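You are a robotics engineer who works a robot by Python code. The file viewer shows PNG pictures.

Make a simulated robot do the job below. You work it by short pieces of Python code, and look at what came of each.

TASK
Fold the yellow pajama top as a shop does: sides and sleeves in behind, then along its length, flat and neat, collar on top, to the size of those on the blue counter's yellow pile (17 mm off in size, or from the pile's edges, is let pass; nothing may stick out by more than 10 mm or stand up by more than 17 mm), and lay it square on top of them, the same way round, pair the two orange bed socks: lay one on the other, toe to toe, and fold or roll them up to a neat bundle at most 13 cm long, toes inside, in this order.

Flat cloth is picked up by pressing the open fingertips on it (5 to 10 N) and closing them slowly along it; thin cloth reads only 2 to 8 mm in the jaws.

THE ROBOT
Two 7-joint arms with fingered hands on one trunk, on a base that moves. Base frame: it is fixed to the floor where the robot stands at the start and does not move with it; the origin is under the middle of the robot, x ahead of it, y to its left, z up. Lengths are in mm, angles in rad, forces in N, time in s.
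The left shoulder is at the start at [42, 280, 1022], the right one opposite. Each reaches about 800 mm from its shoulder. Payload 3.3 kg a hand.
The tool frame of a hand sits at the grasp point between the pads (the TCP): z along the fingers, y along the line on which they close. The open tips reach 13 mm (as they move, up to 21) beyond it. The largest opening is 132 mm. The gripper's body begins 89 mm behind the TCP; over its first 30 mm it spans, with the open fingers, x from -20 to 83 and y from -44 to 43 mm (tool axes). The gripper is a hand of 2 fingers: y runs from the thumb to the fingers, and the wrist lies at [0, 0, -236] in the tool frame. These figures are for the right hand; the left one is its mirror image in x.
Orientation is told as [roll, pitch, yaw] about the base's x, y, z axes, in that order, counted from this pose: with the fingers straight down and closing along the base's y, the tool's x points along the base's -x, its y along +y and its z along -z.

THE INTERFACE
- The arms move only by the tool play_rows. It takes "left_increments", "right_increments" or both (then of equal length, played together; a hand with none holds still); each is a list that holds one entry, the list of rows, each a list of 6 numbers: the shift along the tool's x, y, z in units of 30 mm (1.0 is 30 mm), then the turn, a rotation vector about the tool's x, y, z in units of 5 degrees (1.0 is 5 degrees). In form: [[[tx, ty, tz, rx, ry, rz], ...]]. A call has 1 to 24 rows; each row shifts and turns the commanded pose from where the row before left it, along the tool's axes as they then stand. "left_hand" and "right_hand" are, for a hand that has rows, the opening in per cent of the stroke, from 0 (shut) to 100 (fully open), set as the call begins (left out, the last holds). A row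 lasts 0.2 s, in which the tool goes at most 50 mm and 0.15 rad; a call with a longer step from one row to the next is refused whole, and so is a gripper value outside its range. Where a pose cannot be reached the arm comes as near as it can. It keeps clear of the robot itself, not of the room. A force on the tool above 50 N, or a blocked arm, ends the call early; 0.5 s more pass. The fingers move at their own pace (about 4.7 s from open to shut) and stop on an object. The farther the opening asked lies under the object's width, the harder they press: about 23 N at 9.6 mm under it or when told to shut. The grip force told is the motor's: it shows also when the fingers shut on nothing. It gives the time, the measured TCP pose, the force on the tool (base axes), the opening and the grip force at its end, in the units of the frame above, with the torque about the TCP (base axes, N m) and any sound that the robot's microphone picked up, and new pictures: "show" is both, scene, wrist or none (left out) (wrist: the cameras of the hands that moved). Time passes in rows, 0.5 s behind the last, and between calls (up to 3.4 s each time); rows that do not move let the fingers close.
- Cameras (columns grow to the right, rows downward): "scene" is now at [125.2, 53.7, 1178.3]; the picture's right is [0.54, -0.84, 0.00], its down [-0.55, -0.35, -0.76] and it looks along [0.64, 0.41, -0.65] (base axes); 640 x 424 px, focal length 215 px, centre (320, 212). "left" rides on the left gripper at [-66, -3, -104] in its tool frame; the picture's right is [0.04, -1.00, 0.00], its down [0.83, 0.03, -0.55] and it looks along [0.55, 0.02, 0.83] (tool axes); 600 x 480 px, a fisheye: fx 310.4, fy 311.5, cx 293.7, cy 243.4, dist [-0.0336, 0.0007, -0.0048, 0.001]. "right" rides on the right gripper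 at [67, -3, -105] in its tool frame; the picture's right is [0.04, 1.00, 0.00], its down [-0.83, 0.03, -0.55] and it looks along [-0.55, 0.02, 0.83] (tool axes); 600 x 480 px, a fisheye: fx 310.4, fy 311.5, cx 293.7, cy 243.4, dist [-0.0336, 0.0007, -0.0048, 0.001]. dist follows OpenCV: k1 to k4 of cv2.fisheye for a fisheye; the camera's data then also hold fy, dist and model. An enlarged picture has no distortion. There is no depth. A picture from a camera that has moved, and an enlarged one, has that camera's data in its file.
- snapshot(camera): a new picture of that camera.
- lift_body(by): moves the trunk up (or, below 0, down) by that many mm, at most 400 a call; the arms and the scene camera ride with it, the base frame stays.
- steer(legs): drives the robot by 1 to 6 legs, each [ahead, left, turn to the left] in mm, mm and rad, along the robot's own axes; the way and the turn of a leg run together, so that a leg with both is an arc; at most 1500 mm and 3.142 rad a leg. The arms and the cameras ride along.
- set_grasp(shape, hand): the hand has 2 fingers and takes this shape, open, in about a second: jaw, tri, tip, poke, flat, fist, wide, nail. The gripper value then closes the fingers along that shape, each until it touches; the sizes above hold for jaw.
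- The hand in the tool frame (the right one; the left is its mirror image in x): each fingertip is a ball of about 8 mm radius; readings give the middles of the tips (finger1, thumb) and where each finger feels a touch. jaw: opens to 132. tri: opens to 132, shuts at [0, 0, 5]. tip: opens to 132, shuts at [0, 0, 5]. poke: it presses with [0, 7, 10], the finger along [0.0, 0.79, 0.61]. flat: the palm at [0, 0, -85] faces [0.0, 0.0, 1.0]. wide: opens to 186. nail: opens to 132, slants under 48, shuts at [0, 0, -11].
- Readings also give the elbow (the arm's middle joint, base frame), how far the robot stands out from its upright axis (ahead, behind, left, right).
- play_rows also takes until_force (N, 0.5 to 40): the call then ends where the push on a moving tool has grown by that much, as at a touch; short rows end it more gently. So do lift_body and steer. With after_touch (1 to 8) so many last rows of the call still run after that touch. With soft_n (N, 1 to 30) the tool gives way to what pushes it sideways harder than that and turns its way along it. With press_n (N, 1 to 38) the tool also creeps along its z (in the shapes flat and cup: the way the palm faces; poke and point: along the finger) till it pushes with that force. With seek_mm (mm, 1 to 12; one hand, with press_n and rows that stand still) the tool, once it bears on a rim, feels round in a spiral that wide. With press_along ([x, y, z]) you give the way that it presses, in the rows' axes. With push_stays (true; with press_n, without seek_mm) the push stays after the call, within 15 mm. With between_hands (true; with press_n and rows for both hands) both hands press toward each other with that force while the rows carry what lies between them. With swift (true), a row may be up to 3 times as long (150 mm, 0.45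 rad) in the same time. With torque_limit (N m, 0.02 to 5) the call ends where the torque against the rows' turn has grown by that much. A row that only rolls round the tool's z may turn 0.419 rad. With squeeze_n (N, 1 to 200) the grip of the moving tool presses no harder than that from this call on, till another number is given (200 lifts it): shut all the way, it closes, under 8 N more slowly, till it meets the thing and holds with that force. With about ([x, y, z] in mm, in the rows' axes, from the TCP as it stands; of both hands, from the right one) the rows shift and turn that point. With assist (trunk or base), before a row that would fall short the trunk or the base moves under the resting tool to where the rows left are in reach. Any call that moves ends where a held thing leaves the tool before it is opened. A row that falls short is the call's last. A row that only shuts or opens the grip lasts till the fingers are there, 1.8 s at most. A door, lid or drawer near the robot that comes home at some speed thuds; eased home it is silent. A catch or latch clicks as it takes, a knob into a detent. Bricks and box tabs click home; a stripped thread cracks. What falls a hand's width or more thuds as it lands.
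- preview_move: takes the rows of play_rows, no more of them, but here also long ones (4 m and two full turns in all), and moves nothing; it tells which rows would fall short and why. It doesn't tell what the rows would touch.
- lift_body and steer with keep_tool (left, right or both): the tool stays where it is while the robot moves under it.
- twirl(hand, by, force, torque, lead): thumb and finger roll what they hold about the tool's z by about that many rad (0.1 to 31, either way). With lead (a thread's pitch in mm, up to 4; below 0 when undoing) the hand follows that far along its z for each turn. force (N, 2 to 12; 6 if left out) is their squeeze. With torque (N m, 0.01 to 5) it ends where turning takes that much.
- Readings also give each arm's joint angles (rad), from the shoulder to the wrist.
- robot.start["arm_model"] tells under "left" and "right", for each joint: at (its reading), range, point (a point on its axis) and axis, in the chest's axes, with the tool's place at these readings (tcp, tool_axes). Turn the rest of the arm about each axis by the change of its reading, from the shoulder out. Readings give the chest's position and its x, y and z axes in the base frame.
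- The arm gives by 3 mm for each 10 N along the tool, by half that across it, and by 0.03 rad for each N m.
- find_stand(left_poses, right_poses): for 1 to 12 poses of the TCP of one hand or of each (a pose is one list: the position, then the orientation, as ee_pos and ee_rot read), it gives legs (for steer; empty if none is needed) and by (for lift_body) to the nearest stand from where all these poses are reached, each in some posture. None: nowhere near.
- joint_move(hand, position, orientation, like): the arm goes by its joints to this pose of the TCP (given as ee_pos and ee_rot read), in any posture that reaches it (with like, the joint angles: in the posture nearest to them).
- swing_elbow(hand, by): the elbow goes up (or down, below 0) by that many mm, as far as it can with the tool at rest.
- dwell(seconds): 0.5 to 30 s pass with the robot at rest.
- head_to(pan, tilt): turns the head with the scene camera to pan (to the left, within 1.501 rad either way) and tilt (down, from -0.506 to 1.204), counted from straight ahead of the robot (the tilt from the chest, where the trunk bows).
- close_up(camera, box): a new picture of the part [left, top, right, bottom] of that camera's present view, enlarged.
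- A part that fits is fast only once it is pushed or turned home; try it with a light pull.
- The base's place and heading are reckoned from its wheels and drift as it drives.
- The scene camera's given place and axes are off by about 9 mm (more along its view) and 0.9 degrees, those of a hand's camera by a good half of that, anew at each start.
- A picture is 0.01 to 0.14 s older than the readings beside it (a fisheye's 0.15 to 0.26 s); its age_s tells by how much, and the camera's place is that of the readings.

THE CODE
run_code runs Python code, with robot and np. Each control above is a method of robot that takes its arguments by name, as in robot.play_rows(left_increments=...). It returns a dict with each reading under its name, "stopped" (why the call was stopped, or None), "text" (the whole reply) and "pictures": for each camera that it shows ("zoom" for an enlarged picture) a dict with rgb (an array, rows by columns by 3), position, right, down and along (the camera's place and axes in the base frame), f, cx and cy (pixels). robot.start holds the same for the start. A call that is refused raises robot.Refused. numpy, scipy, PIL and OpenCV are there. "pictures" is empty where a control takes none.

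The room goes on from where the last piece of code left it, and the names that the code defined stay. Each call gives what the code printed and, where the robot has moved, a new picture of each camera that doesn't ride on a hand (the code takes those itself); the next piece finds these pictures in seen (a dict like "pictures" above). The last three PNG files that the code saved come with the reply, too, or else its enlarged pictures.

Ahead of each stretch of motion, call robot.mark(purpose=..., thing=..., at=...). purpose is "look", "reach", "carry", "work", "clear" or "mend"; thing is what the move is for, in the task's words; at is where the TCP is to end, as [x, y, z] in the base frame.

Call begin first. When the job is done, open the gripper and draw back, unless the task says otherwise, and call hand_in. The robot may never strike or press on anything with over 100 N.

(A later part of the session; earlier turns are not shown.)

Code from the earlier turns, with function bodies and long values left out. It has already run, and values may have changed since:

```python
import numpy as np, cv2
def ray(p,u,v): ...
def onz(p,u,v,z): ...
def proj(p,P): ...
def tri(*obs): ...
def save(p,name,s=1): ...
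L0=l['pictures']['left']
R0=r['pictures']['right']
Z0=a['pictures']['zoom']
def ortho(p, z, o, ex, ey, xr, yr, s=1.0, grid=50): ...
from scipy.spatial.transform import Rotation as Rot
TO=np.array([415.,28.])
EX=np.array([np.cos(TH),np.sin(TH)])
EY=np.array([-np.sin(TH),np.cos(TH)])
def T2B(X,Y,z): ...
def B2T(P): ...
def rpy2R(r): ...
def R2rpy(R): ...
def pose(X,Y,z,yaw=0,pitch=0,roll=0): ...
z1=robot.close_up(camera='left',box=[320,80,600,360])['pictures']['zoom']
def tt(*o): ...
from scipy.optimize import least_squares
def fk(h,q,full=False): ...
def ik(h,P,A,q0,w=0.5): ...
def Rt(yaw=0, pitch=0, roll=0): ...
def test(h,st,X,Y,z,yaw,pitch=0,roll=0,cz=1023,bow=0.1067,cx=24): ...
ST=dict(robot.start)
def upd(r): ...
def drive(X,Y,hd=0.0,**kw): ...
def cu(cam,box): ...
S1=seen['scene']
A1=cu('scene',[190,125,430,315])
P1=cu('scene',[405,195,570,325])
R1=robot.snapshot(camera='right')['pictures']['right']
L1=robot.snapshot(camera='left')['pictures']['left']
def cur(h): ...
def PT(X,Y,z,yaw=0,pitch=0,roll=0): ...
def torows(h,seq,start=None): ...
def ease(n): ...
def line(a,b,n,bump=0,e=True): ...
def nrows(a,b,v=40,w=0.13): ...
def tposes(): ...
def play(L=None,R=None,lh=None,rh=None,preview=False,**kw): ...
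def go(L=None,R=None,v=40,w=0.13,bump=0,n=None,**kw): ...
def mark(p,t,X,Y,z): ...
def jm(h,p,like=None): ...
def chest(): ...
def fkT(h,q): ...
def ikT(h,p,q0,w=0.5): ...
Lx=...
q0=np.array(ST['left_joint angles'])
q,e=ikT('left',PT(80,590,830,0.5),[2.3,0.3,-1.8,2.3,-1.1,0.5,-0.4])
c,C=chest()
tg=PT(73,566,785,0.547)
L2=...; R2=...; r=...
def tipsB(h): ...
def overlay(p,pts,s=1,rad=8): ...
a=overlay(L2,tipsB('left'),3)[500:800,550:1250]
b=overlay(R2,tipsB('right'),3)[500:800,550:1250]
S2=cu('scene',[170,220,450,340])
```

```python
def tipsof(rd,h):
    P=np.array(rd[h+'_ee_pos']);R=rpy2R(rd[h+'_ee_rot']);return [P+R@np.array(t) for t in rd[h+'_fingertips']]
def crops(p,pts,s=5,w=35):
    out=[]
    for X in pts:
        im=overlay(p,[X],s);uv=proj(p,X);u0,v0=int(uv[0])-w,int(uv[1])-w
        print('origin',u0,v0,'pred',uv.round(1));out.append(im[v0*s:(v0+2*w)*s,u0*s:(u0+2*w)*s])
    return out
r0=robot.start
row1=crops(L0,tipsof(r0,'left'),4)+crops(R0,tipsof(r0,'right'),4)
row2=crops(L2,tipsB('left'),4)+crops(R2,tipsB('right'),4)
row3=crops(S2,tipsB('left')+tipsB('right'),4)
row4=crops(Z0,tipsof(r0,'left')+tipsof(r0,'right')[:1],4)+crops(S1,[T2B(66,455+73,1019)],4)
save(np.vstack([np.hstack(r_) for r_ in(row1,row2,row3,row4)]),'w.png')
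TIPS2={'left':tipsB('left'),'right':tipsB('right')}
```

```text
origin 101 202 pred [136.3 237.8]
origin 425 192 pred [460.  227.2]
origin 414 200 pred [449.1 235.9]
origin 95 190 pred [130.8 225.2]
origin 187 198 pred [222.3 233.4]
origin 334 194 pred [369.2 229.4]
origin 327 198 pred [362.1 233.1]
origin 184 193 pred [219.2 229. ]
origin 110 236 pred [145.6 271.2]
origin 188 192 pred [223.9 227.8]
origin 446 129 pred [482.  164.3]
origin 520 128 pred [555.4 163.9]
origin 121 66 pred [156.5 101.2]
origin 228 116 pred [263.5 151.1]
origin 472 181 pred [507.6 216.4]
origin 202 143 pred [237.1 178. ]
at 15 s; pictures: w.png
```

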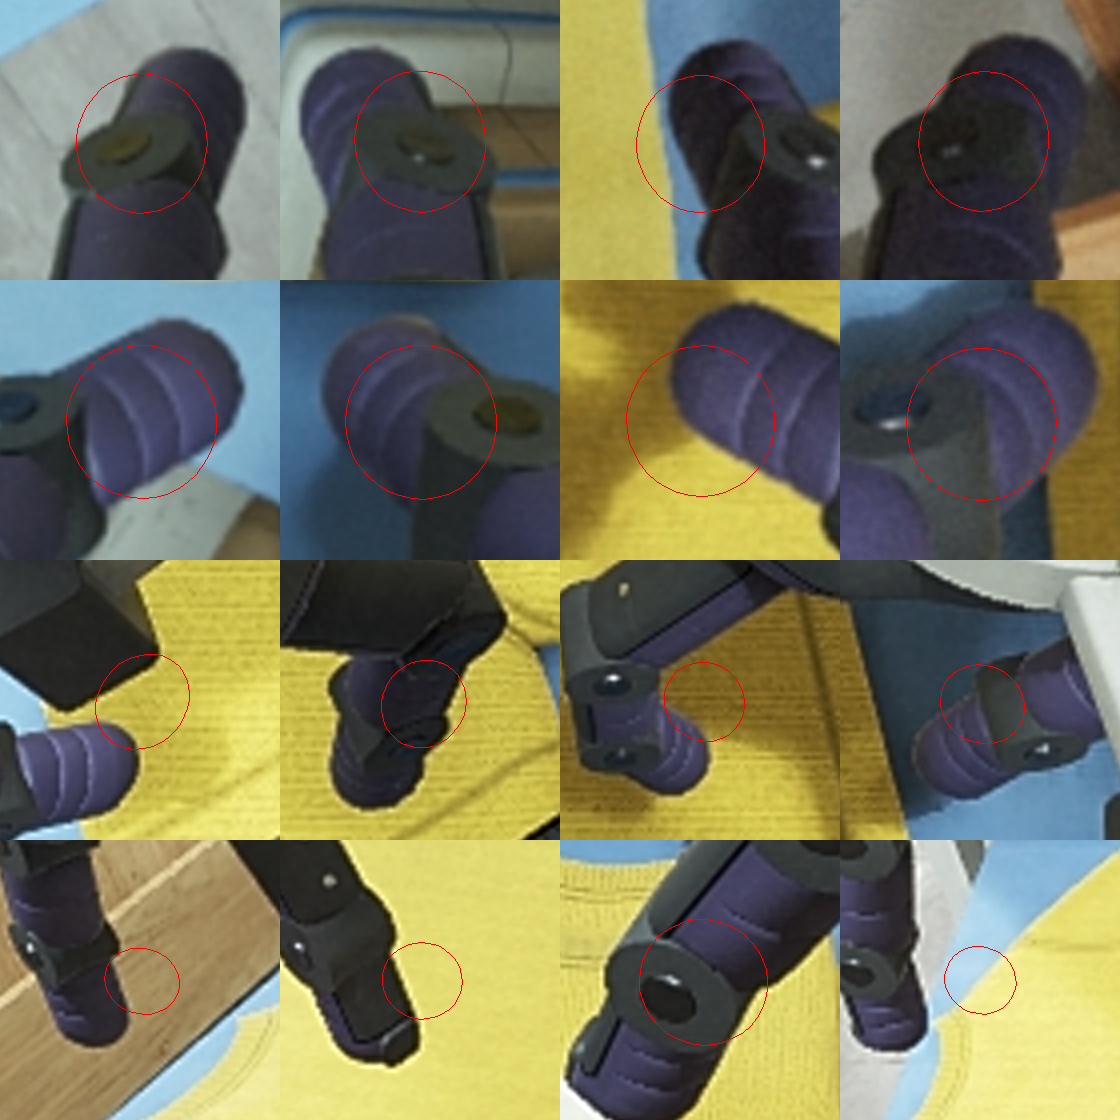

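```python
def rays(p,uv):
    u,v=uv[:,0],uv[:,1]
    xd=(u-p['cx'])/p['f'];yd=(v-p['cy'])/p.get('fy',p['f'])
    if p.get('model')=='fisheye':
        td=np.hypot(xd,yd);k=p['dist'];t=td.copy()
        for i in range(15):t=td/(1+k[0]*t**2+k[1]*t**4+k[2]*t**6+k[3]*t**8)
        s=np.sin(t)/np.maximum(td,1e-9);d=np.stack([xd*s,yd*s,np.cos(t)],1)
    else: d=np.stack([xd,yd,np.ones_like(xd)],1)
    return d/np.linalg.norm(d,axis=1,keepdims=True)
def camR(p): return np.stack([p['right'],p['down'],p['along']],1).astype(float)
def corr(p,e):
    q=dict(p);R=camR(p);q['position']=np.array(p['position'])+R@e[:3];R=R@Rot.from_rotvec(e[3:6]).as_matrix()
    q['right'],q['down'],q['along']=R.T;return q
def edgepts(p,step=6):
    im=cv2.GaussianBlur(p['rgb'].astype(np.float32),(0,0),0.7);s=(im[...,0]-im[...,2])/(im.sum(2)+30)
    hsv=cv2.cvtColor(p['rgb'],cv2.COLOR_RGB2HSV)
    yel=((hsv[...,0]>18)&(hsv[...,0]<38)&(hsv[...,1]>90)&(hsv[...,2]>70)).astype(np.uint8);blu=((hsv[...,0]>92)&(hsv[...,0]<115)&(hsv[...,1]>50)&(hsv[...,2]>70)).astype(np.uint8)
    near=(cv2.dilate(yel,np.ones((5,5)))>0)&(cv2.dilate(blu,np.ones((7,7)))>0)
    s=s-0.03;pts=[]
    a,b=s[:,:-1],s[:,1:];m=(a*b<0)&near[:,:-1];v,u=np.nonzero(m);pts.append(np.stack([u+a[m]/(a[m]-b[m])+.5,v+.5],1))
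    a,b=s[:-1],s[1:];m=(a*b<0)&near[:-1];v,u=np.nonzero(m);pts.append(np.stack([u+.5,v+a[m]/(a[m]-b[m])+.5],1))
    return np.vstack(pts)[::step]
S2f=robot.snapshot(camera='scene')['pictures']['scene'];S2b=cu('scene',[190,135,430,295])
IM=[('scene',0,Z0),('left',0,L0),('right',0,R0),('left',0,z1),('scene',1,A1),('right',1,R1),('left',1,L1),('left',2,Lx),('left',2,L2),('right',2,R2),('scene',2,S2),('scene',2,S2b)]
poly0=np.array([[130,263],[128,527],[91,512],[35,603],[150,675],[233,710],[357,712],[445,678],[563,612],[510,519],[467,533],[468,263]],float)
segs=[(0,1),(1,2),(2,3),(3,4),(4,5),(6,7),(7,8),(8,9),(9,10),(10,11),(11,0)]
def planeT(p,d,z):
    D=d@camR(p).T;o=np.array(p['position']);P=o+D*((z-o[2])/D[:,2])[:,None];q=P[:,:2]-TO;return np.stack([q@EX,q@EY],1),np.linalg.norm(P-o,axis=1)
def segd(Q,poly):
    out=[];tt_=[]
    for i,j in segs:
        a,b=poly[i],poly[j];L=np.linalg.norm(b-a);u=(b-a)/L;t=(Q-a)@u;n=(Q-a)@np.array([-u[1],u[0]])
        out.append(np.where((t>8)&(t<L-8),n,1e3))
    return np.array(out)
DATA=[]
for cam,stn,p in IM:
    d=rays(p,edgepts(p,3));Q,rg=planeT(p,d,718);D=segd(Q,poly0);j=np.abs(D).argmin(0);ok=(np.abs(D).min(0)<14)&(rg<850)
    d,j,rg=d[ok],j[ok],rg[ok];
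    if len(d)>150: ii=np.linspace(0,len(d)-1,150).astype(int);d,j,rg=d[ii],j[ii],rg[ii]
    DATA.append((d,j,rg));print(cam,stn,len(d),np.bincount(j,minlength=11))
t0l,t0r=tipsof(r0,'left'),tipsof(r0,'right')
CP=[('left',L0,t0l[0],(101+185/4,202+107/4)),('left',L0,t0l[1],(425+80/4,192+107/4)),('right',R0,t0r[0],(414+168/4,200+98/4)),('right',R0,t0r[1],(95+187/4,190+92/4)),
('left',L2,TIPS2['left'][0],(187+175/4,198+105/4)),('left',L2,TIPS2['left'][1],(334+110/4,194+102/4)),('right',R2,TIPS2['right'][0],(327+178/4,198+90/4)),('right',R2,TIPS2['right'][1],(184+190/4,193+93/4)),
('scene',S2,TIPS2['left'][0],(110+95/4,236+208/4)),('scene',S2,TIPS2['left'][1],(188+97/4,192+205/4)),('scene',S2,TIPS2['right'][0],(446+110/4,129+197/4)),('scene',S2,TIPS2['right'][1],(520+115/4,128+198/4)),
('scene',Z0,t0l[0],(121+92/4,66+172/4)),('scene',Z0,t0l[1],(228+95/4,116+182/4)),('scene',Z0,t0r[0],(472+75/4,181+245/4))]
CI={'scene':0,'left':1,'right':2}
def res(x,zfix=None,det=False):
    E=x[:18].reshape(3,6)*np.array([1,1,1,.001,.001,.001]);od=np.vstack([x[18:24].reshape(2,3),np.zeros(3)]);z=x[24];dz=x[25];poly=x[26:].reshape(-1,2);r=[];dd=[]
    for (cam,stn,p),(d,j,rg) in zip(IM,DATA):
        if len(d)==0: continue
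        Q,_=planeT(corr(p,E[CI[cam]]),d,z);o=od[stn];Q=Q+o[:2]+o[2]*.001*np.stack([-(Q[:,1]-400),Q[:,0]-300],1)
        a=poly[[segs[k_][0] for k_ in j]];b=poly[[segs[k_][1] for k_ in j]];u=(b-a)/np.linalg.norm(b-a,axis=1,keepdims=True)
        n=(Q-a)[:,0]*-u[:,1]+(Q-a)[:,1]*u[:,0];r.append(n/(0.8+rg/400)*0.35);dd.append((cam,stn,np.round(np.std(n),1),np.round(np.mean(n),1)))
    cp=[]
    for cam,p,X,uv in CP:
        q=corr(p,E[CI[cam]]);X=X+np.array([0,0,-dz]);cp.append((proj(q,X)-np.array(uv))*np.linalg.norm(X-q['position'])/q['f'])
    r.append(np.ravel(cp)/1.0)
    r.append(x[:18]/np.array([6,6,9,10,10,10]+[3.5,3.5,5,6,6,6]*2));r.append(x[18:24]/np.array([6,6,10,2,2,3]));r.append([dz/1.5]);r.append((poly-poly0).ravel()/30)
    if zfix is not None:r.append([(z-zfix)/0.5])
    if det:print(dd,np.round(cp,1).tolist())
    return np.concatenate(r)
x0=np.r_[np.zeros(24),718,0,poly0.ravel()]
sol=least_squares(res,x0,loss='soft_l1');x=sol.x;res(x,det=True)
print(x[:18].reshape(3,6).round(1),x[18:26].round(1));print(x[26:].reshape(-1,2).round(1).tolist())
```

```text
scene 0 150 [65  5 25 12  1  0  0  0  0  0 42]
left 0 150 [88  4 24 34  0  0  0  0  0  0  0]
right 0 68 [32  3 18 13  2  0  0  0  0  0  0]
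left 0 150 [52  5 18  8  0  0  0  0  0  0 67]
scene 1 150 [30  4 21 16  7  9 12  9  4 20 18]
right 1 150 [31  2 13 15  4 14 13  6  5 20 27]
left 1 145 [36  8 17 57 27  0  0  0  0  0  0]
left 2 149 [37  6 16 63 27  0  0  0  0  0  0]
left 2 150 [38  3 38 66  0  0  0  0  0  0  5]
right 2 150 [56 11  5  0  1  0  6  0  0 34 37]
scene 2 150 [66  9 33  7  0  9  0  0  0  0 26]
scene 2 150 [39  7  0  0  0 12 16 11  6 34 25]
[('scene', 0, np.float64(0.8), np.float64(-0.1)), ('left', 0, np.float64(1.0), np.float64(-0.3)), ('right', 0, np.float64(0.6), np.float64(0.4)), ('left', 0, np.float64(1.3), np.float64(-0.1)), ('scene', 1, np.float64(0.5), np.float64(0.0)), ('right', 1, np.float64(0.6), np.float64(0.1)), ('left', 1, np.float64(0.6), np.float64(-0.0)), ('left', 2, np.float64(0.7), np.float64(-0.1)), ('left', 2, np.float64(1.3), np.float64(0.3)), ('right', 2, np.float64(1.1), np.float64(-0.2)), ('scene', 2, np.float64(0.4), np.float64(-0.0)), ('scene', 2, np.float64(0.3), np.float64(0.2))] [[0.3, -0.2], [0.0, 0.8], [-0.3, 0.1], [0.1, 0.5], [-1.5, -0.0], [-0.5, 0.8], [0.1, 0.3], [-0.0, 0.3], [-1.7, -0.0], [-0.5, -0.1], [0.5, -0.4], [-0.1, -0.0], [0.8, 1.8], [-0.5, 1.6], [1.2, -1.1]]
[[  9.6 -11.6   7.1  -6.5  -3.5   0.6]
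 [  0.6   3.3 -12.7  -3.4   1.   -5.8]
 [ -4.6   4.3  -1.   -1.5  -1.9   2. ]] [ 0.000e+00 -6.000e-01  2.400e+00 -2.000e-01 -3.000e-01  1.000e+00
  7.224e+02  1.300e+00]
[[134.8, 257.8], [132.9, 520.9], [95.3, 504.0], [37.2, 599.7], [144.3, 662.7], [236.9, 699.8], [353.5, 702.1], [453.6, 664.8], [564.7, 601.7], [507.0, 506.8], [465.5, 523.1], [467.1, 260.1]]
at 15 s; pictures: 059_zoom.png
```

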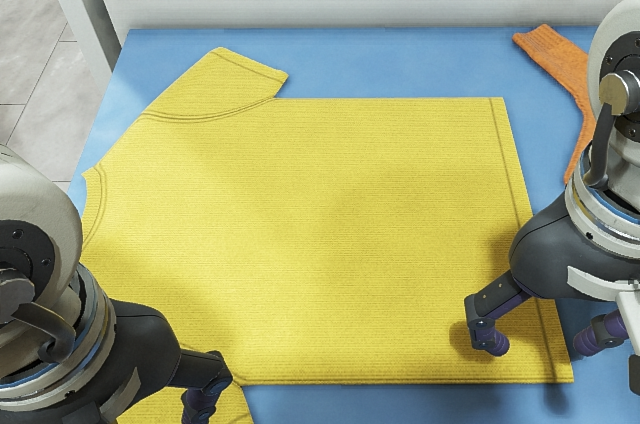

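```python
def setE(x):
    global E
    E={c:x[:18].reshape(3,6)[i]*np.array([1,1,1,.001,.001,.001]) for c,i in CI.items()}
setE(x)
def snap(c): return corr(robot.snapshot(camera=c)['pictures'][c],E[c])
def zoom(c,box): return corr(cu(c,box),E[c])
def O(p,z,xr,yr,s=2,grid=50): return ortho(p,z,TO,EX,EY,xr,yr,s,grid)
cZ0,cR0,cP1,cz1,cR2=corr(Z0,E['scene']),corr(R0,E['right']),corr(P1,E['scene']),corr(z1,E['left']),corr(R2,E['right'])
X,e=tri((cZ0,468.5,262),(cR0,389,241),(cP1,481/1.5,387/1.5),(cz1,533/1.5,290/1.5));print(B2T(X),e)
zp=X[2]
ims=[O(p,zp,(-10,280),(-10,240),2,grid=20) for p in (cZ0,cR0,cP1,cz1)]
save(np.vstack([np.hstack(ims[:2]),np.hstack(ims[2:])]),'o1.png')
save(zoom('right',[0,0,200,320]),'p.png',1.5)
```

```text
[ 90.63043291 110.9821827  754.07007943] [0.6839433207733082, 1.538467592427169, 1.469366413392445, 2.4823788088829626]
at 15 s; pictures: o1.png, p.png
```

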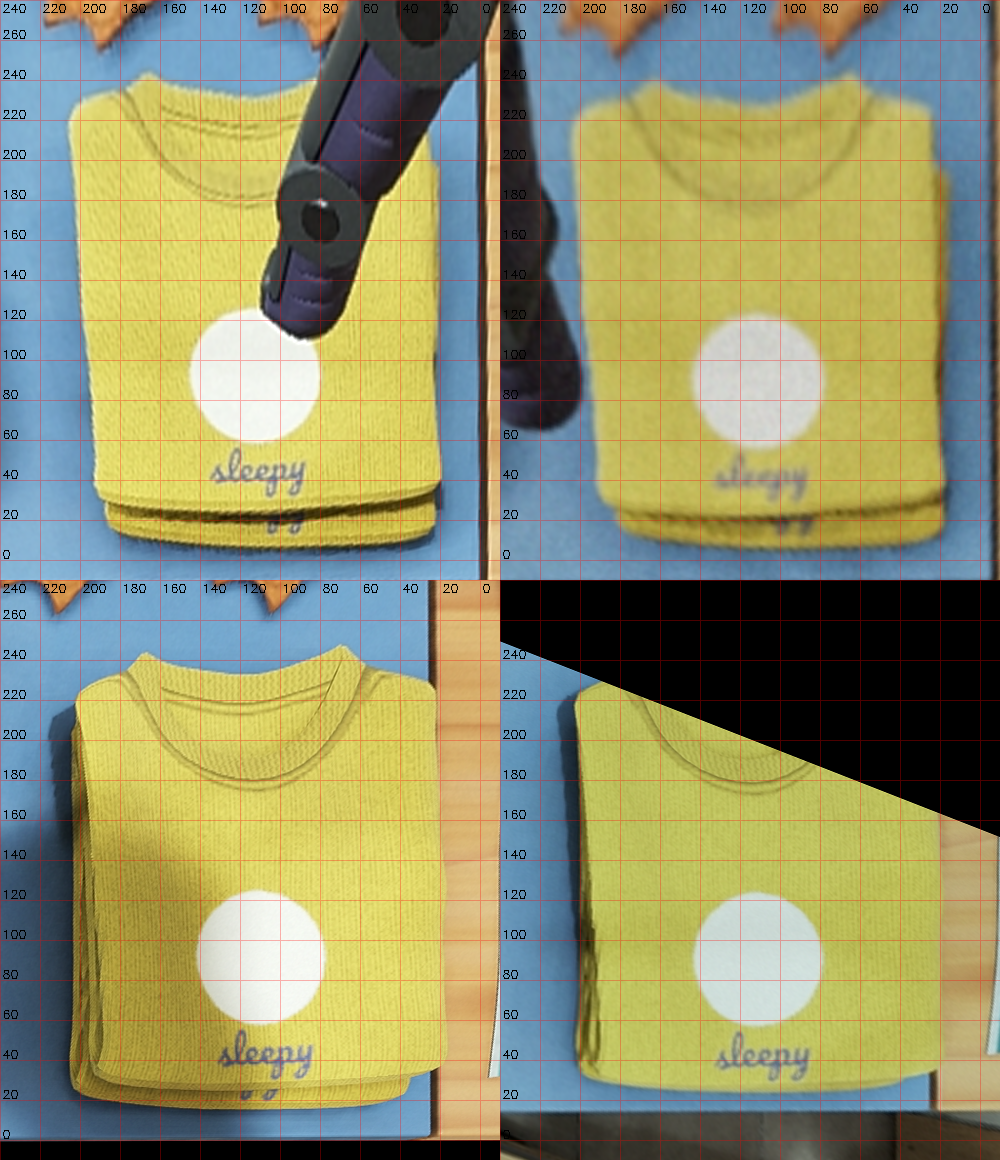

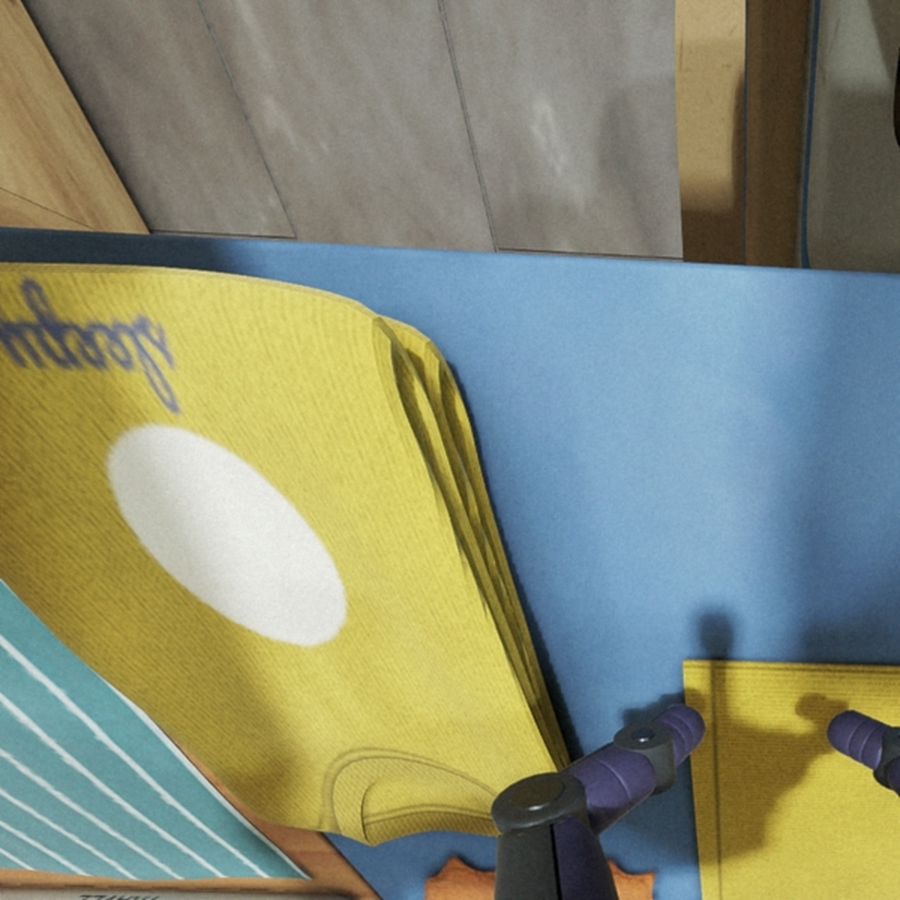

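```python
mark('reach','yellow pajama top, near cuff and hem corner',146,297,735)
go(PT(77,558,742,0.545),PT(146.5,297,742),n=5)
Z6=[[0.0]*6]
def press(hs,n,N,**kw):
    a={h+'_increments':[Z6*n] for h in hs};r=upd(robot.play_rows(**a,press_n=N,**kw));tposes()
    print([l_ for l_ in r['text'].split('\n') if not l_.startswith(('left_','right_','time_s','trunk','robot x','stands','chest','head'))]);return r
r=press(('left','right'),5,6)
def wr(name='w.png'):
    global Lc,Rc
    Lc,Rc=snap('left'),snap('right');save(np.hstack([Lc['rgb'],Rc['rgb']]),name)
wr()
```

```text
left T [ 77.  557.9 742.3] yaw,roll,pitch [ 0.543 -0.003 -0.002] F [-0.2, 0.2, -0.1] open 43.8 grip 0.1 tips [[-0.3, 30.2, 5.0], [0.2, -31.3, 4.9]] q [2.021, 0.126, -1.78, 2.347, -1.215, 0.127, -0.391]
right T [146.6 297.4 741.8] yaw,roll,pitch [ 0.002 -0.002 -0.003] F [-0.2, 0.0, 0.0] open 46.2 grip 0.0 tips [[-0.6, 29.6, 4.6], [-0.4, -30.9, 3.8]] q [2.128, 0.267, -2.009, 2.169, -1.079, 0.187, 1.855]
t 17.2 stopped None base [-1.71548e+02  4.45481e+02  3.40000e-01] chest [-146.  446. 1023.]
["left joints allow a turn about the tool's z of: [2.618, -3.316]", "right joints allow a turn about the tool's z of: [1.222, -4.887]"]
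left T [ 76.7 557.9 735.2] yaw,roll,pitch [0.543 0.    0.   ] F [-0.5, -0.1, 5.7] open 45.3 grip 0.1 tips [[-0.3, 30.2, 5.0], [0.2, -31.3, 4.9]] q [2.0, 0.119, -1.798, 2.339, -1.215, 0.103, -0.398]
right T [146.5 297.8 735.1] yaw,roll,pitch [ 0.002  0.    -0.005] F [-0.2, 0.2, 5.6] open 46.2 grip 0.1 tips [[-0.6, 29.6, 4.6], [-0.4, -30.9, 3.8]] q [2.108, 0.262, -2.018, 2.164, -1.075, 0.164, 1.85]
t 18.7 stopped None base [-1.71548e+02  4.45481e+02  3.40000e-01] chest [-147.  446. 1023.]
["left joints allow a turn about the tool's z of: [2.618, -3.316]", "right joints allow a turn about the tool's z of: [1.222, -4.887]"]
at 19 s; pictures: scene, w.png
```

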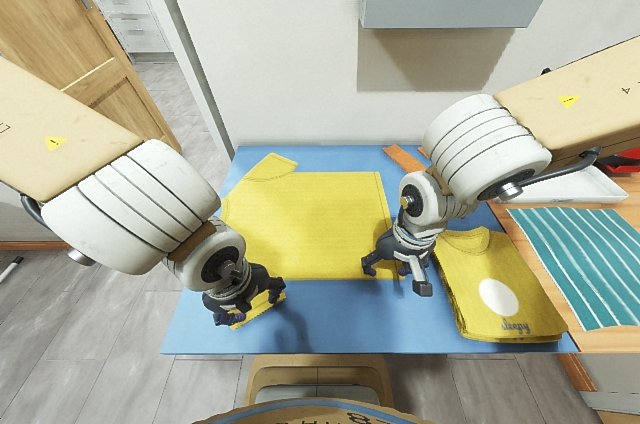

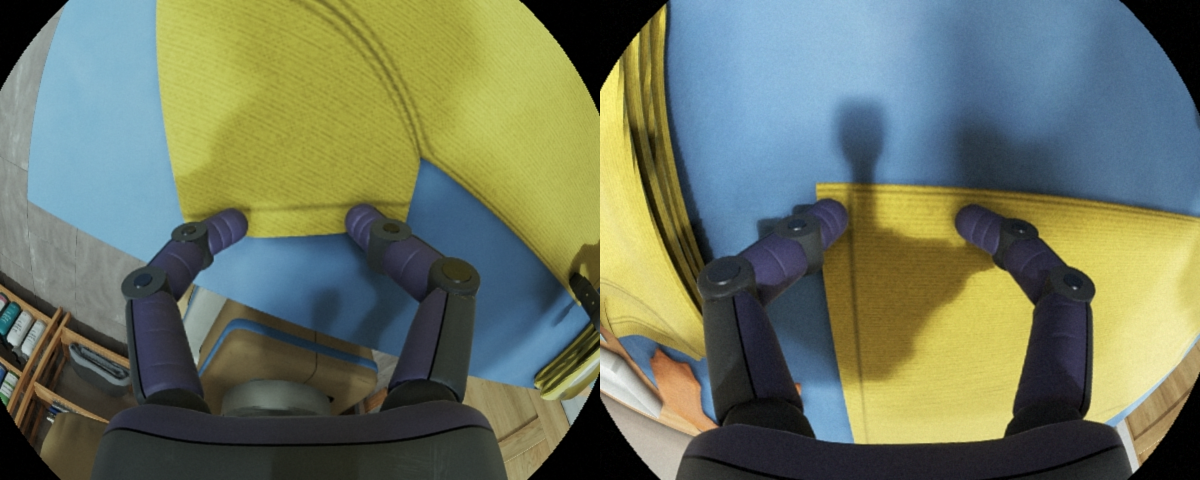

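```python
def raw(**kw):
    r=upd(robot.play_rows(**kw));tposes()
    print([l_ for l_ in r['text'].split('\n') if not l_.startswith(('left_','right_','time_s','trunk','robot x','stands','chest','head','left joints','right joints'))]);return r
def slide(dy,n=7,tot=10): return [[[0,dy/n/30,0,0,0,0]]*n+Z6*(tot-n)]
mark('work','yellow pajama top, pinch near cuff and hem corner',146,315,735)
r=raw(left_increments=slide(-8),right_increments=slide(18),left_hand=0,right_hand=0,press_n=6)
wr()
print({k:v for k,v in r.items() if 'touch' in k})
```

```text
left T [ 81.4 550.7 735. ] yaw,roll,pitch [ 0.543 -0.004 -0.003] F [0.6, -0.2, 5.5] open 3.0 grip 22.5 tips [[-0.2, 12.8, 4.3], [0.2, -4.4, 3.2]] q [1.997, 0.103, -1.796, 2.304, -1.216, 0.106, -0.415]
right T [147.1 316.2 735.6] yaw,roll,pitch [ 0.002  0.005 -0.003] F [0.0, 0.0, 4.8] open 0.9 grip 23.1 tips [[-0.3, 9.5, 4.9], [0.5, -6.7, 4.2]] q [2.096, 0.209, -1.993, 2.124, -1.077, 0.178, 1.873]
t 21.2 stopped None base [-1.71515e+02  4.45576e+02  3.40000e-01] chest [-147.  446. 1023.]
[]
{}
at 21 s; pictures: scene, w.png
```

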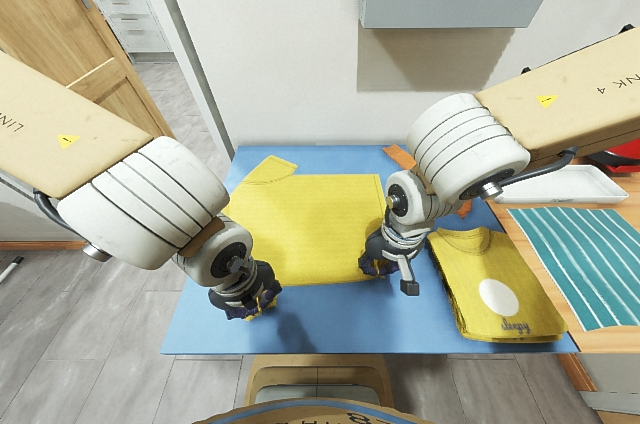

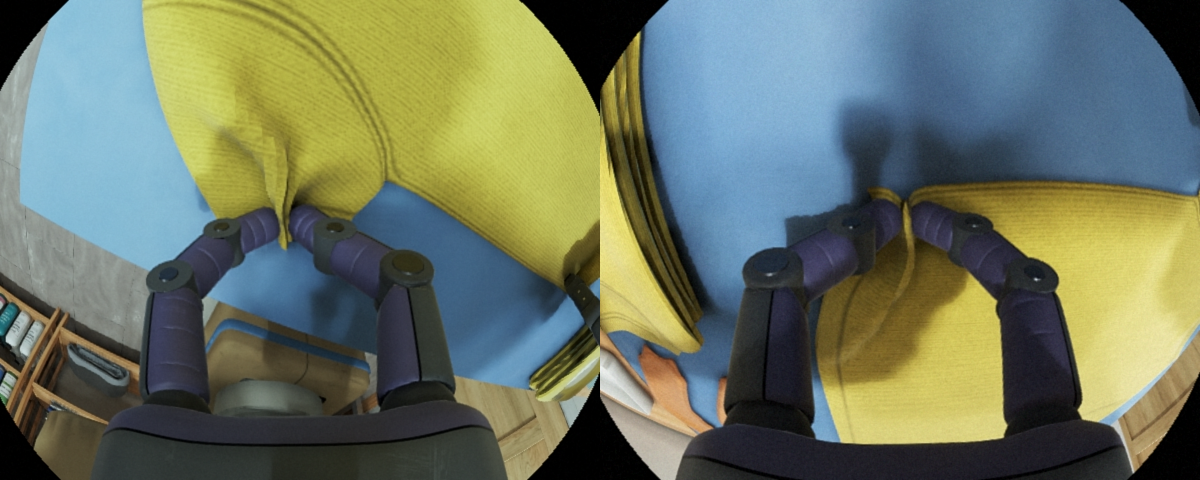

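```python
A=zoom('scene',[190,135,430,335])
save(O(A,722,(0,620),(220,760),1.6),'o1.png')
save(np.hstack([O(Lc,722,(20,260),(440,680),2.2,20),O(Rc,722,(90,330),(200,440),2.2,20)]),'o2.png')
save(np.hstack([zoom('left',[200,90,380,270])['rgb'],zoom('right',[210,170,410,370])['rgb']]),'w.png')
```

```text
at 22 s; pictures: o1.png, o2.png, w.png
```

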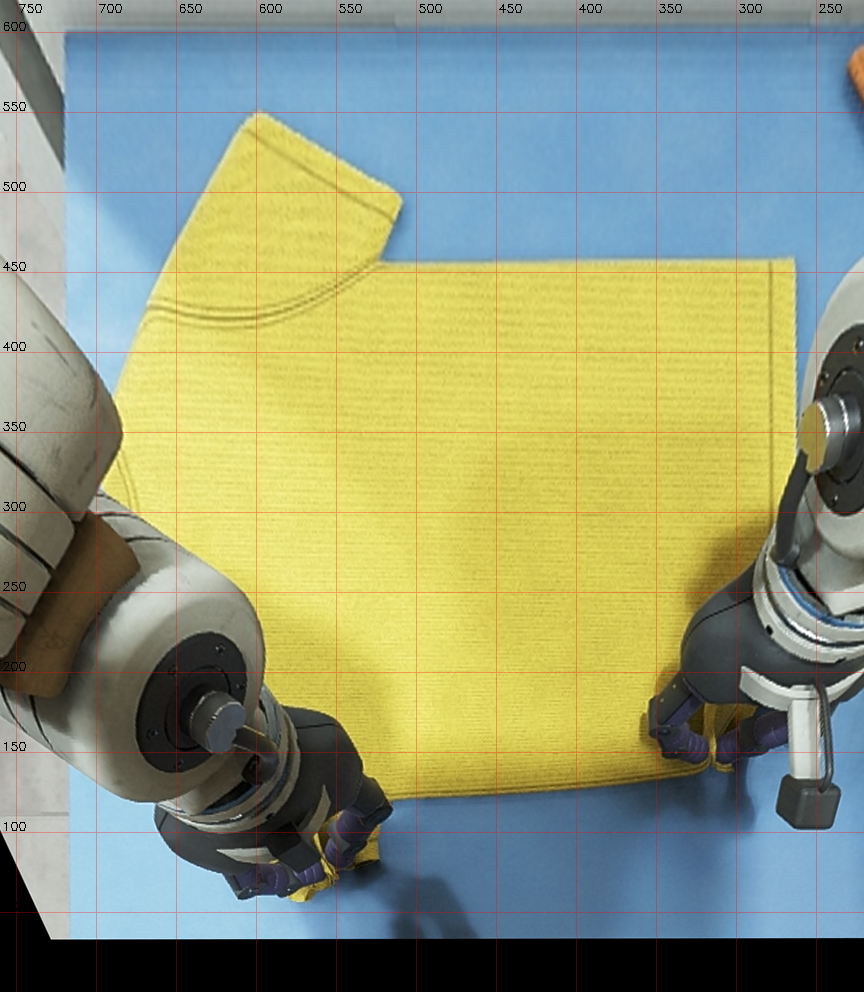

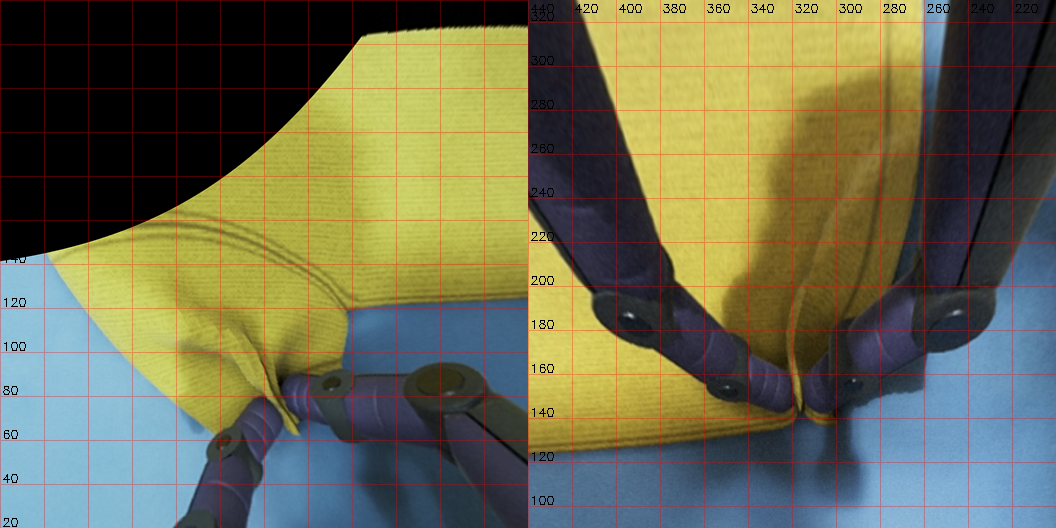

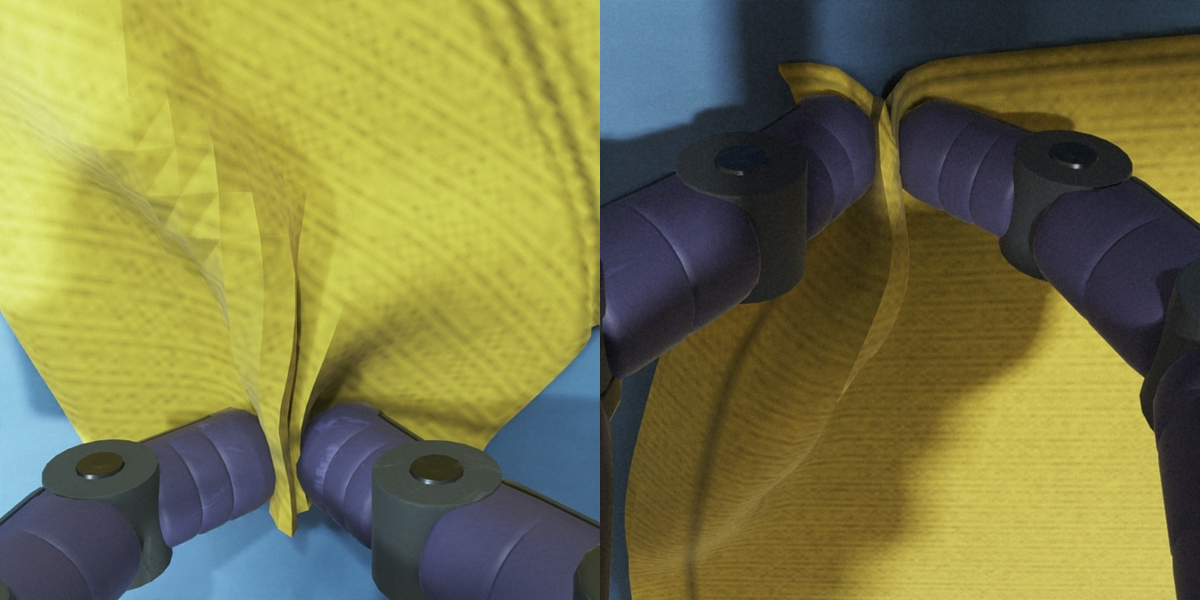

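```python
def arc(p0,p1,H,n,y0,y1,pi0,pi1):
    out=[]
    for s in ease(n):
        a=np.pi*s;u=(1-np.cos(a))/2;w=0.65*u+0.35*s
        out.append(PT(p0[0]+(p1[0]-p0[0])*w,p0[1]+(p1[1]-p0[1])*w,p0[2]+(p1[2]-p0[2])*w+H*np.sin(a),y0+(y1-y0)*s,pi0+(pi1-pi0)*s))
    return out
pl,pr=B2T(cur('left')[0]),B2T(cur('right')[0])
for pel,per in [(0.3,0.45),(0.2,0.35),(0.1,0.25)]:
    Ls=arc(pl,(312,551,745),104,16,0.543,-0.5,0,pel);Rs=arc(pr,(249,316,743),46,16,0,0,0,per)
    r=play(Ls,Rs,preview=True)
    if 'short' not in r['text']:break
print(pel,per)
```

```text
left hand would fall short: row 13, 14, 15, 16 (row 13: joint 3 at its end (1 is at the shoulder); short by 15.0 mm and 0.052 rad; another posture of the arm reaches the last pose; with assist the robot looks for a place from which the rows are in reach)
right hand would fall short: row 16 (row 16: joint 3 at its end (1 is at the shoulder); short by 4.0 mm and 0.017 rad; the last pose is in reach with the trunk moved by -100.0 mm; with assist the robot looks for a place from which the rows are in reach)
left fingertips at the last pose, as now bent (base frame): [[527.0, 664.0, 738.0], [525.0, 647.0, 741.0]]
right fingertips at the last pose, as now bent (base frame): [[540.0, 417.0, 737.0], [546.0, 401.0, 737.0]]
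left hand would fall short: row 16 (row 16: joint 3 at its end (1 is at the shoulder); short by 12.0 mm and 0.035 rad; another posture of the arm reaches the last pose; with assist the robot looks for a place from which the rows are in reach)
left fingertips at the last pose, as now bent (base frame): [[528.0, 664.0, 739.0], [525.0, 647.0, 740.0]]
right fingertips at the last pose, as now bent (base frame): [[540.0, 417.0, 737.0], [546.0, 401.0, 738.0]]
every row is in reach
left fingertips at the last pose, as now bent (base frame): [[529.0, 664.0, 739.0], [526.0, 648.0, 740.0]]
right fingertips at the last pose, as now bent (base frame): [[541.0, 417.0, 736.0], [546.0, 401.0, 737.0]]
0.1 0.25
at 22 s; pictures: scene
```

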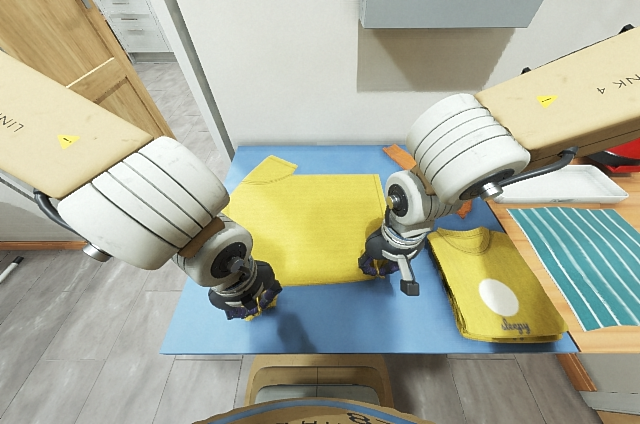

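```python
Ls=arc(pl,(311,551,748),102,16,0.543,-0.5,0,0.1);Rs=arc(pr,(248,316,745),45,16,0,0,0,0.35)
mark('work','yellow pajama top, fold near side and sleeve in',248,316,745)
r=play(Ls,Rs)
def look(z=724,xr=(0,620),yr=(220,760),box=[190,135,430,335]):
    global A
    A=zoom('scene',box);save(O(A,z,xr,yr,1.6),'o1.png');wr()
look()
```

```text
left T [311.3 551.  747.3] yaw,roll,pitch [-0.497  0.01   0.098] F [-0.2, -0.1, 0.4] open 3.3 grip 23.1 tips [[-0.2, 12.8, 4.3], [0.2, -4.4, 3.2]] q [2.042, -0.183, -2.414, 1.009, -0.969, 0.853, -2.382]
right T [247.4 315.1 742.9] yaw,roll,pitch [-0.    -0.002  0.342] F [-0.4, 0.6, 1.1] open 0.6 grip 23.0 tips [[-0.3, 9.5, 4.9], [0.5, -6.7, 4.2]] q [2.007, -0.099, -2.351, 1.082, -1.143, 0.969, 1.124]
t 26.1 stopped None base [-1.71548e+02  4.45481e+02  3.40000e-01] chest [-145.  446. 1023.]
["left joints allow a turn about the tool's z of: [0.698, -5.76]", "right joints allow a turn about the tool's z of: [2.094, -4.363]"]
at 26 s; pictures: scene, o1.png, w.png
```

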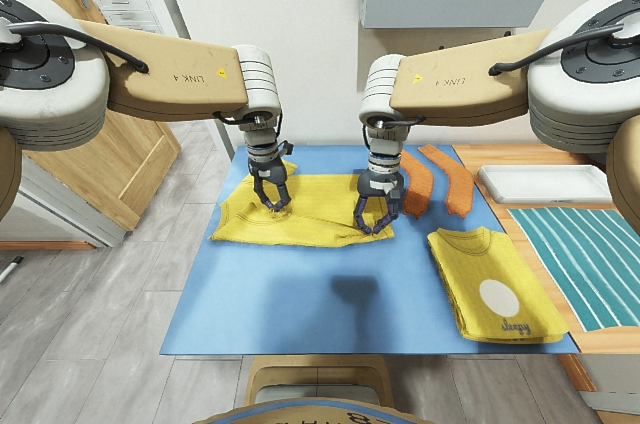

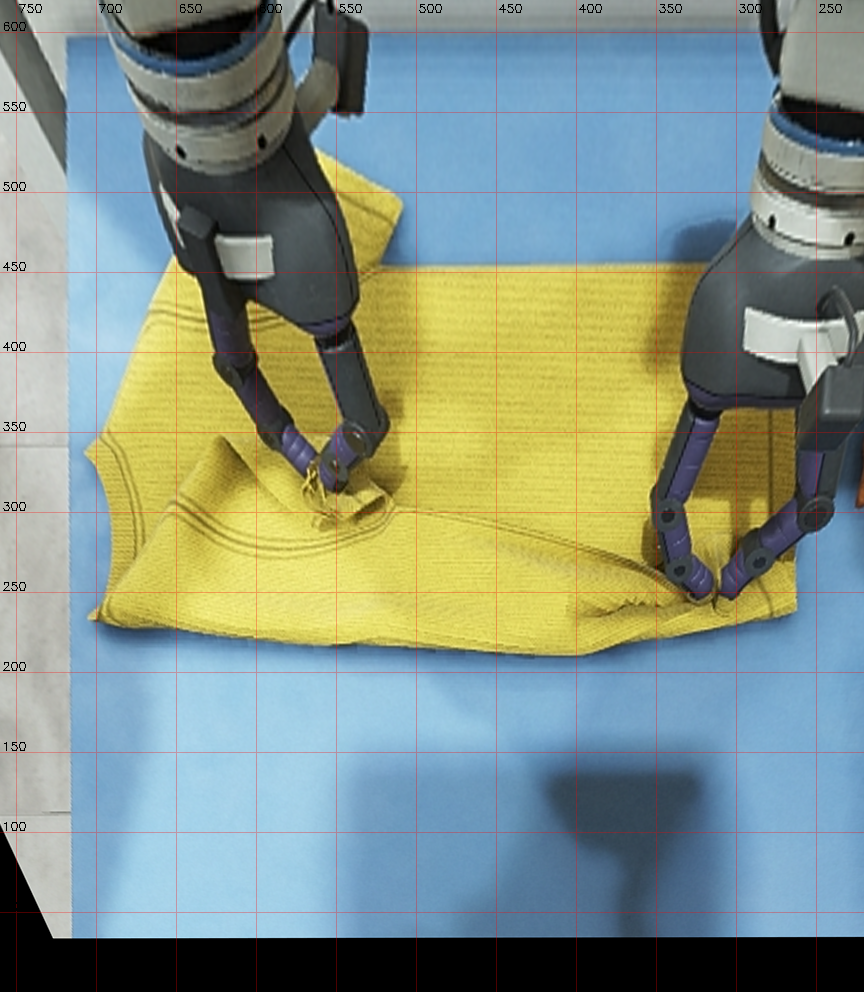

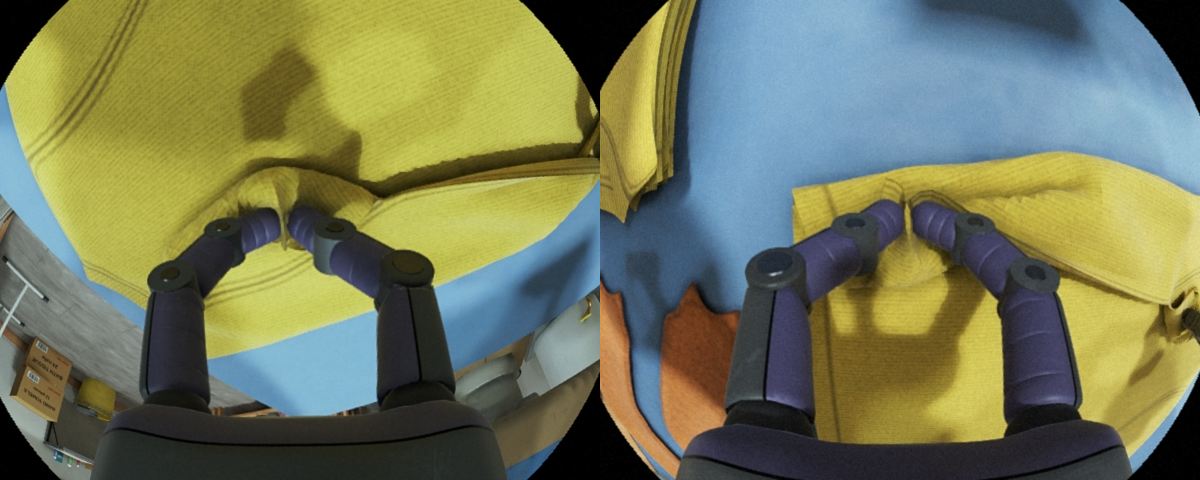

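```python
save(zoom('scene',[205,180,325,260]),'a.png',1.6);save(zoom('scene',[310,185,410,255]),'b.png',1.6)
save(np.hstack([zoom('left',[150,120,450,380])['rgb'],zoom('right',[170,120,470,380])['rgb']]),'w.png')
```

```text
at 26 s; pictures: a.png, b.png, w.png
```

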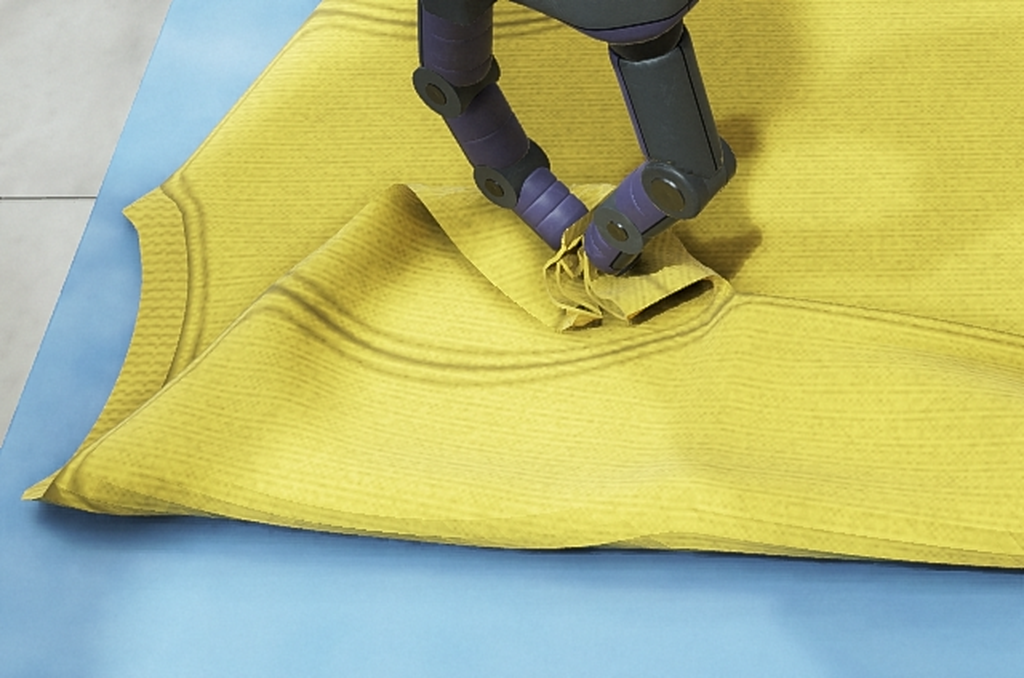

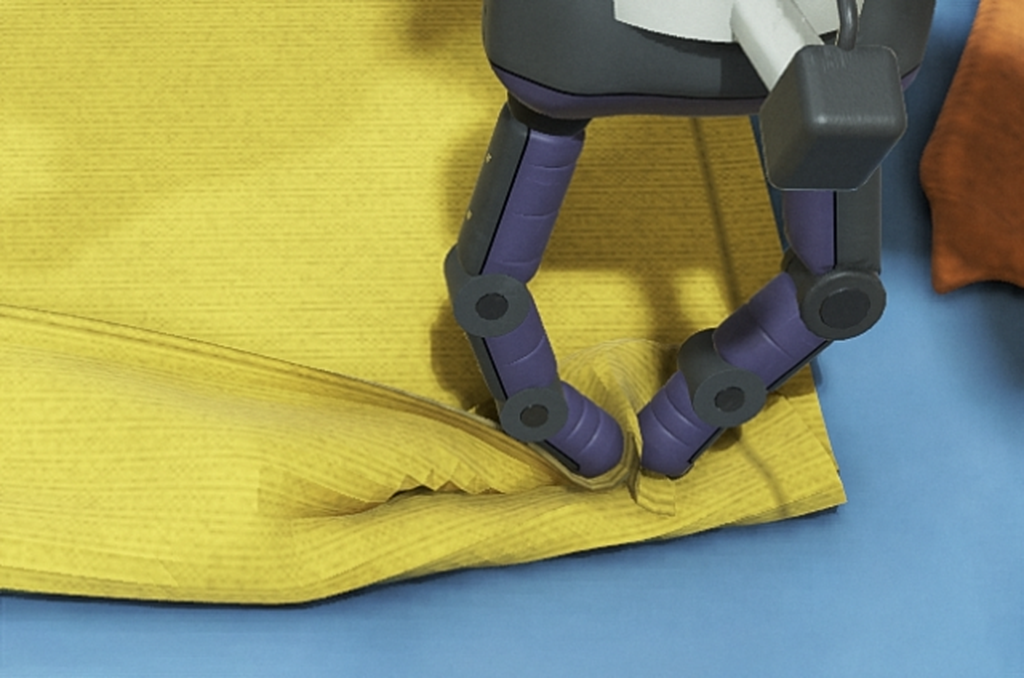

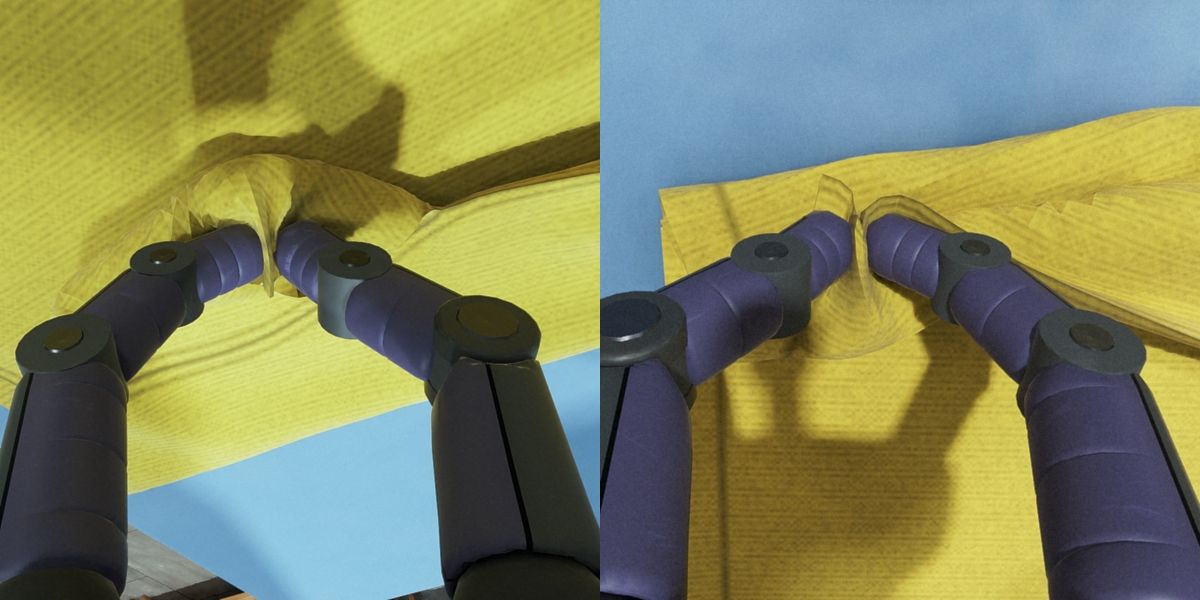

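```python
for pel,per in [(0.3,0.52),(0.25,0.45),(0.2,0.4)]:
    Ls=line(cur('left'),PT(266,558,750,-0.2,pel),8,bump=14);Rs=line(cur('right'),PT(214,314,750,0,per),8,bump=12)
    r=play(Ls,Rs,preview=True)
    if 'short' not in r['text']:break
print(pel,per)
mark('work','yellow pajama top, set near fold on its line',214,314,750)
r=play(Ls,Rs);look()
save(zoom('scene',[205,175,410,275]),'a.png',1.8)
```

```text
every row is in reach
left fingertips at the last pose, as now bent (base frame): [[478.0, 655.0, 745.0], [480.0, 639.0, 746.0]]
right fingertips at the last pose, as now bent (base frame): [[507.0, 404.0, 746.0], [513.0, 388.0, 747.0]]
0.3 0.52
left T [265.4 559.  750.1] yaw,roll,pitch [-0.209 -0.004  0.3  ] F [0.0, -0.4, 0.2] open 3.3 grip 23.1 tips [[-0.2, 12.8, 4.3], [0.2, -4.4, 3.2]] q [2.012, -0.182, -2.409, 0.974, -1.103, 1.033, -2.22]
right T [213.6 314.1 750.2] yaw,roll,pitch [-0.002  0.001  0.527] F [-0.1, 0.5, 0.2] open 0.6 grip 23.0 tips [[-0.3, 9.5, 4.9], [0.5, -6.7, 4.2]] q [1.99, -0.176, -2.494, 1.014, -1.152, 1.237, 1.047]
t 29.3 stopped None base [-1.71548e+02  4.45481e+02  3.40000e-01] chest [-145.  446. 1023.]
["left joints allow a turn about the tool's z of: [1.047, -5.585]", "right joints allow a turn about the tool's z of: [2.269, -4.189]"]
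at 30 s; pictures: scene, o1.png, w.png, a.png
```

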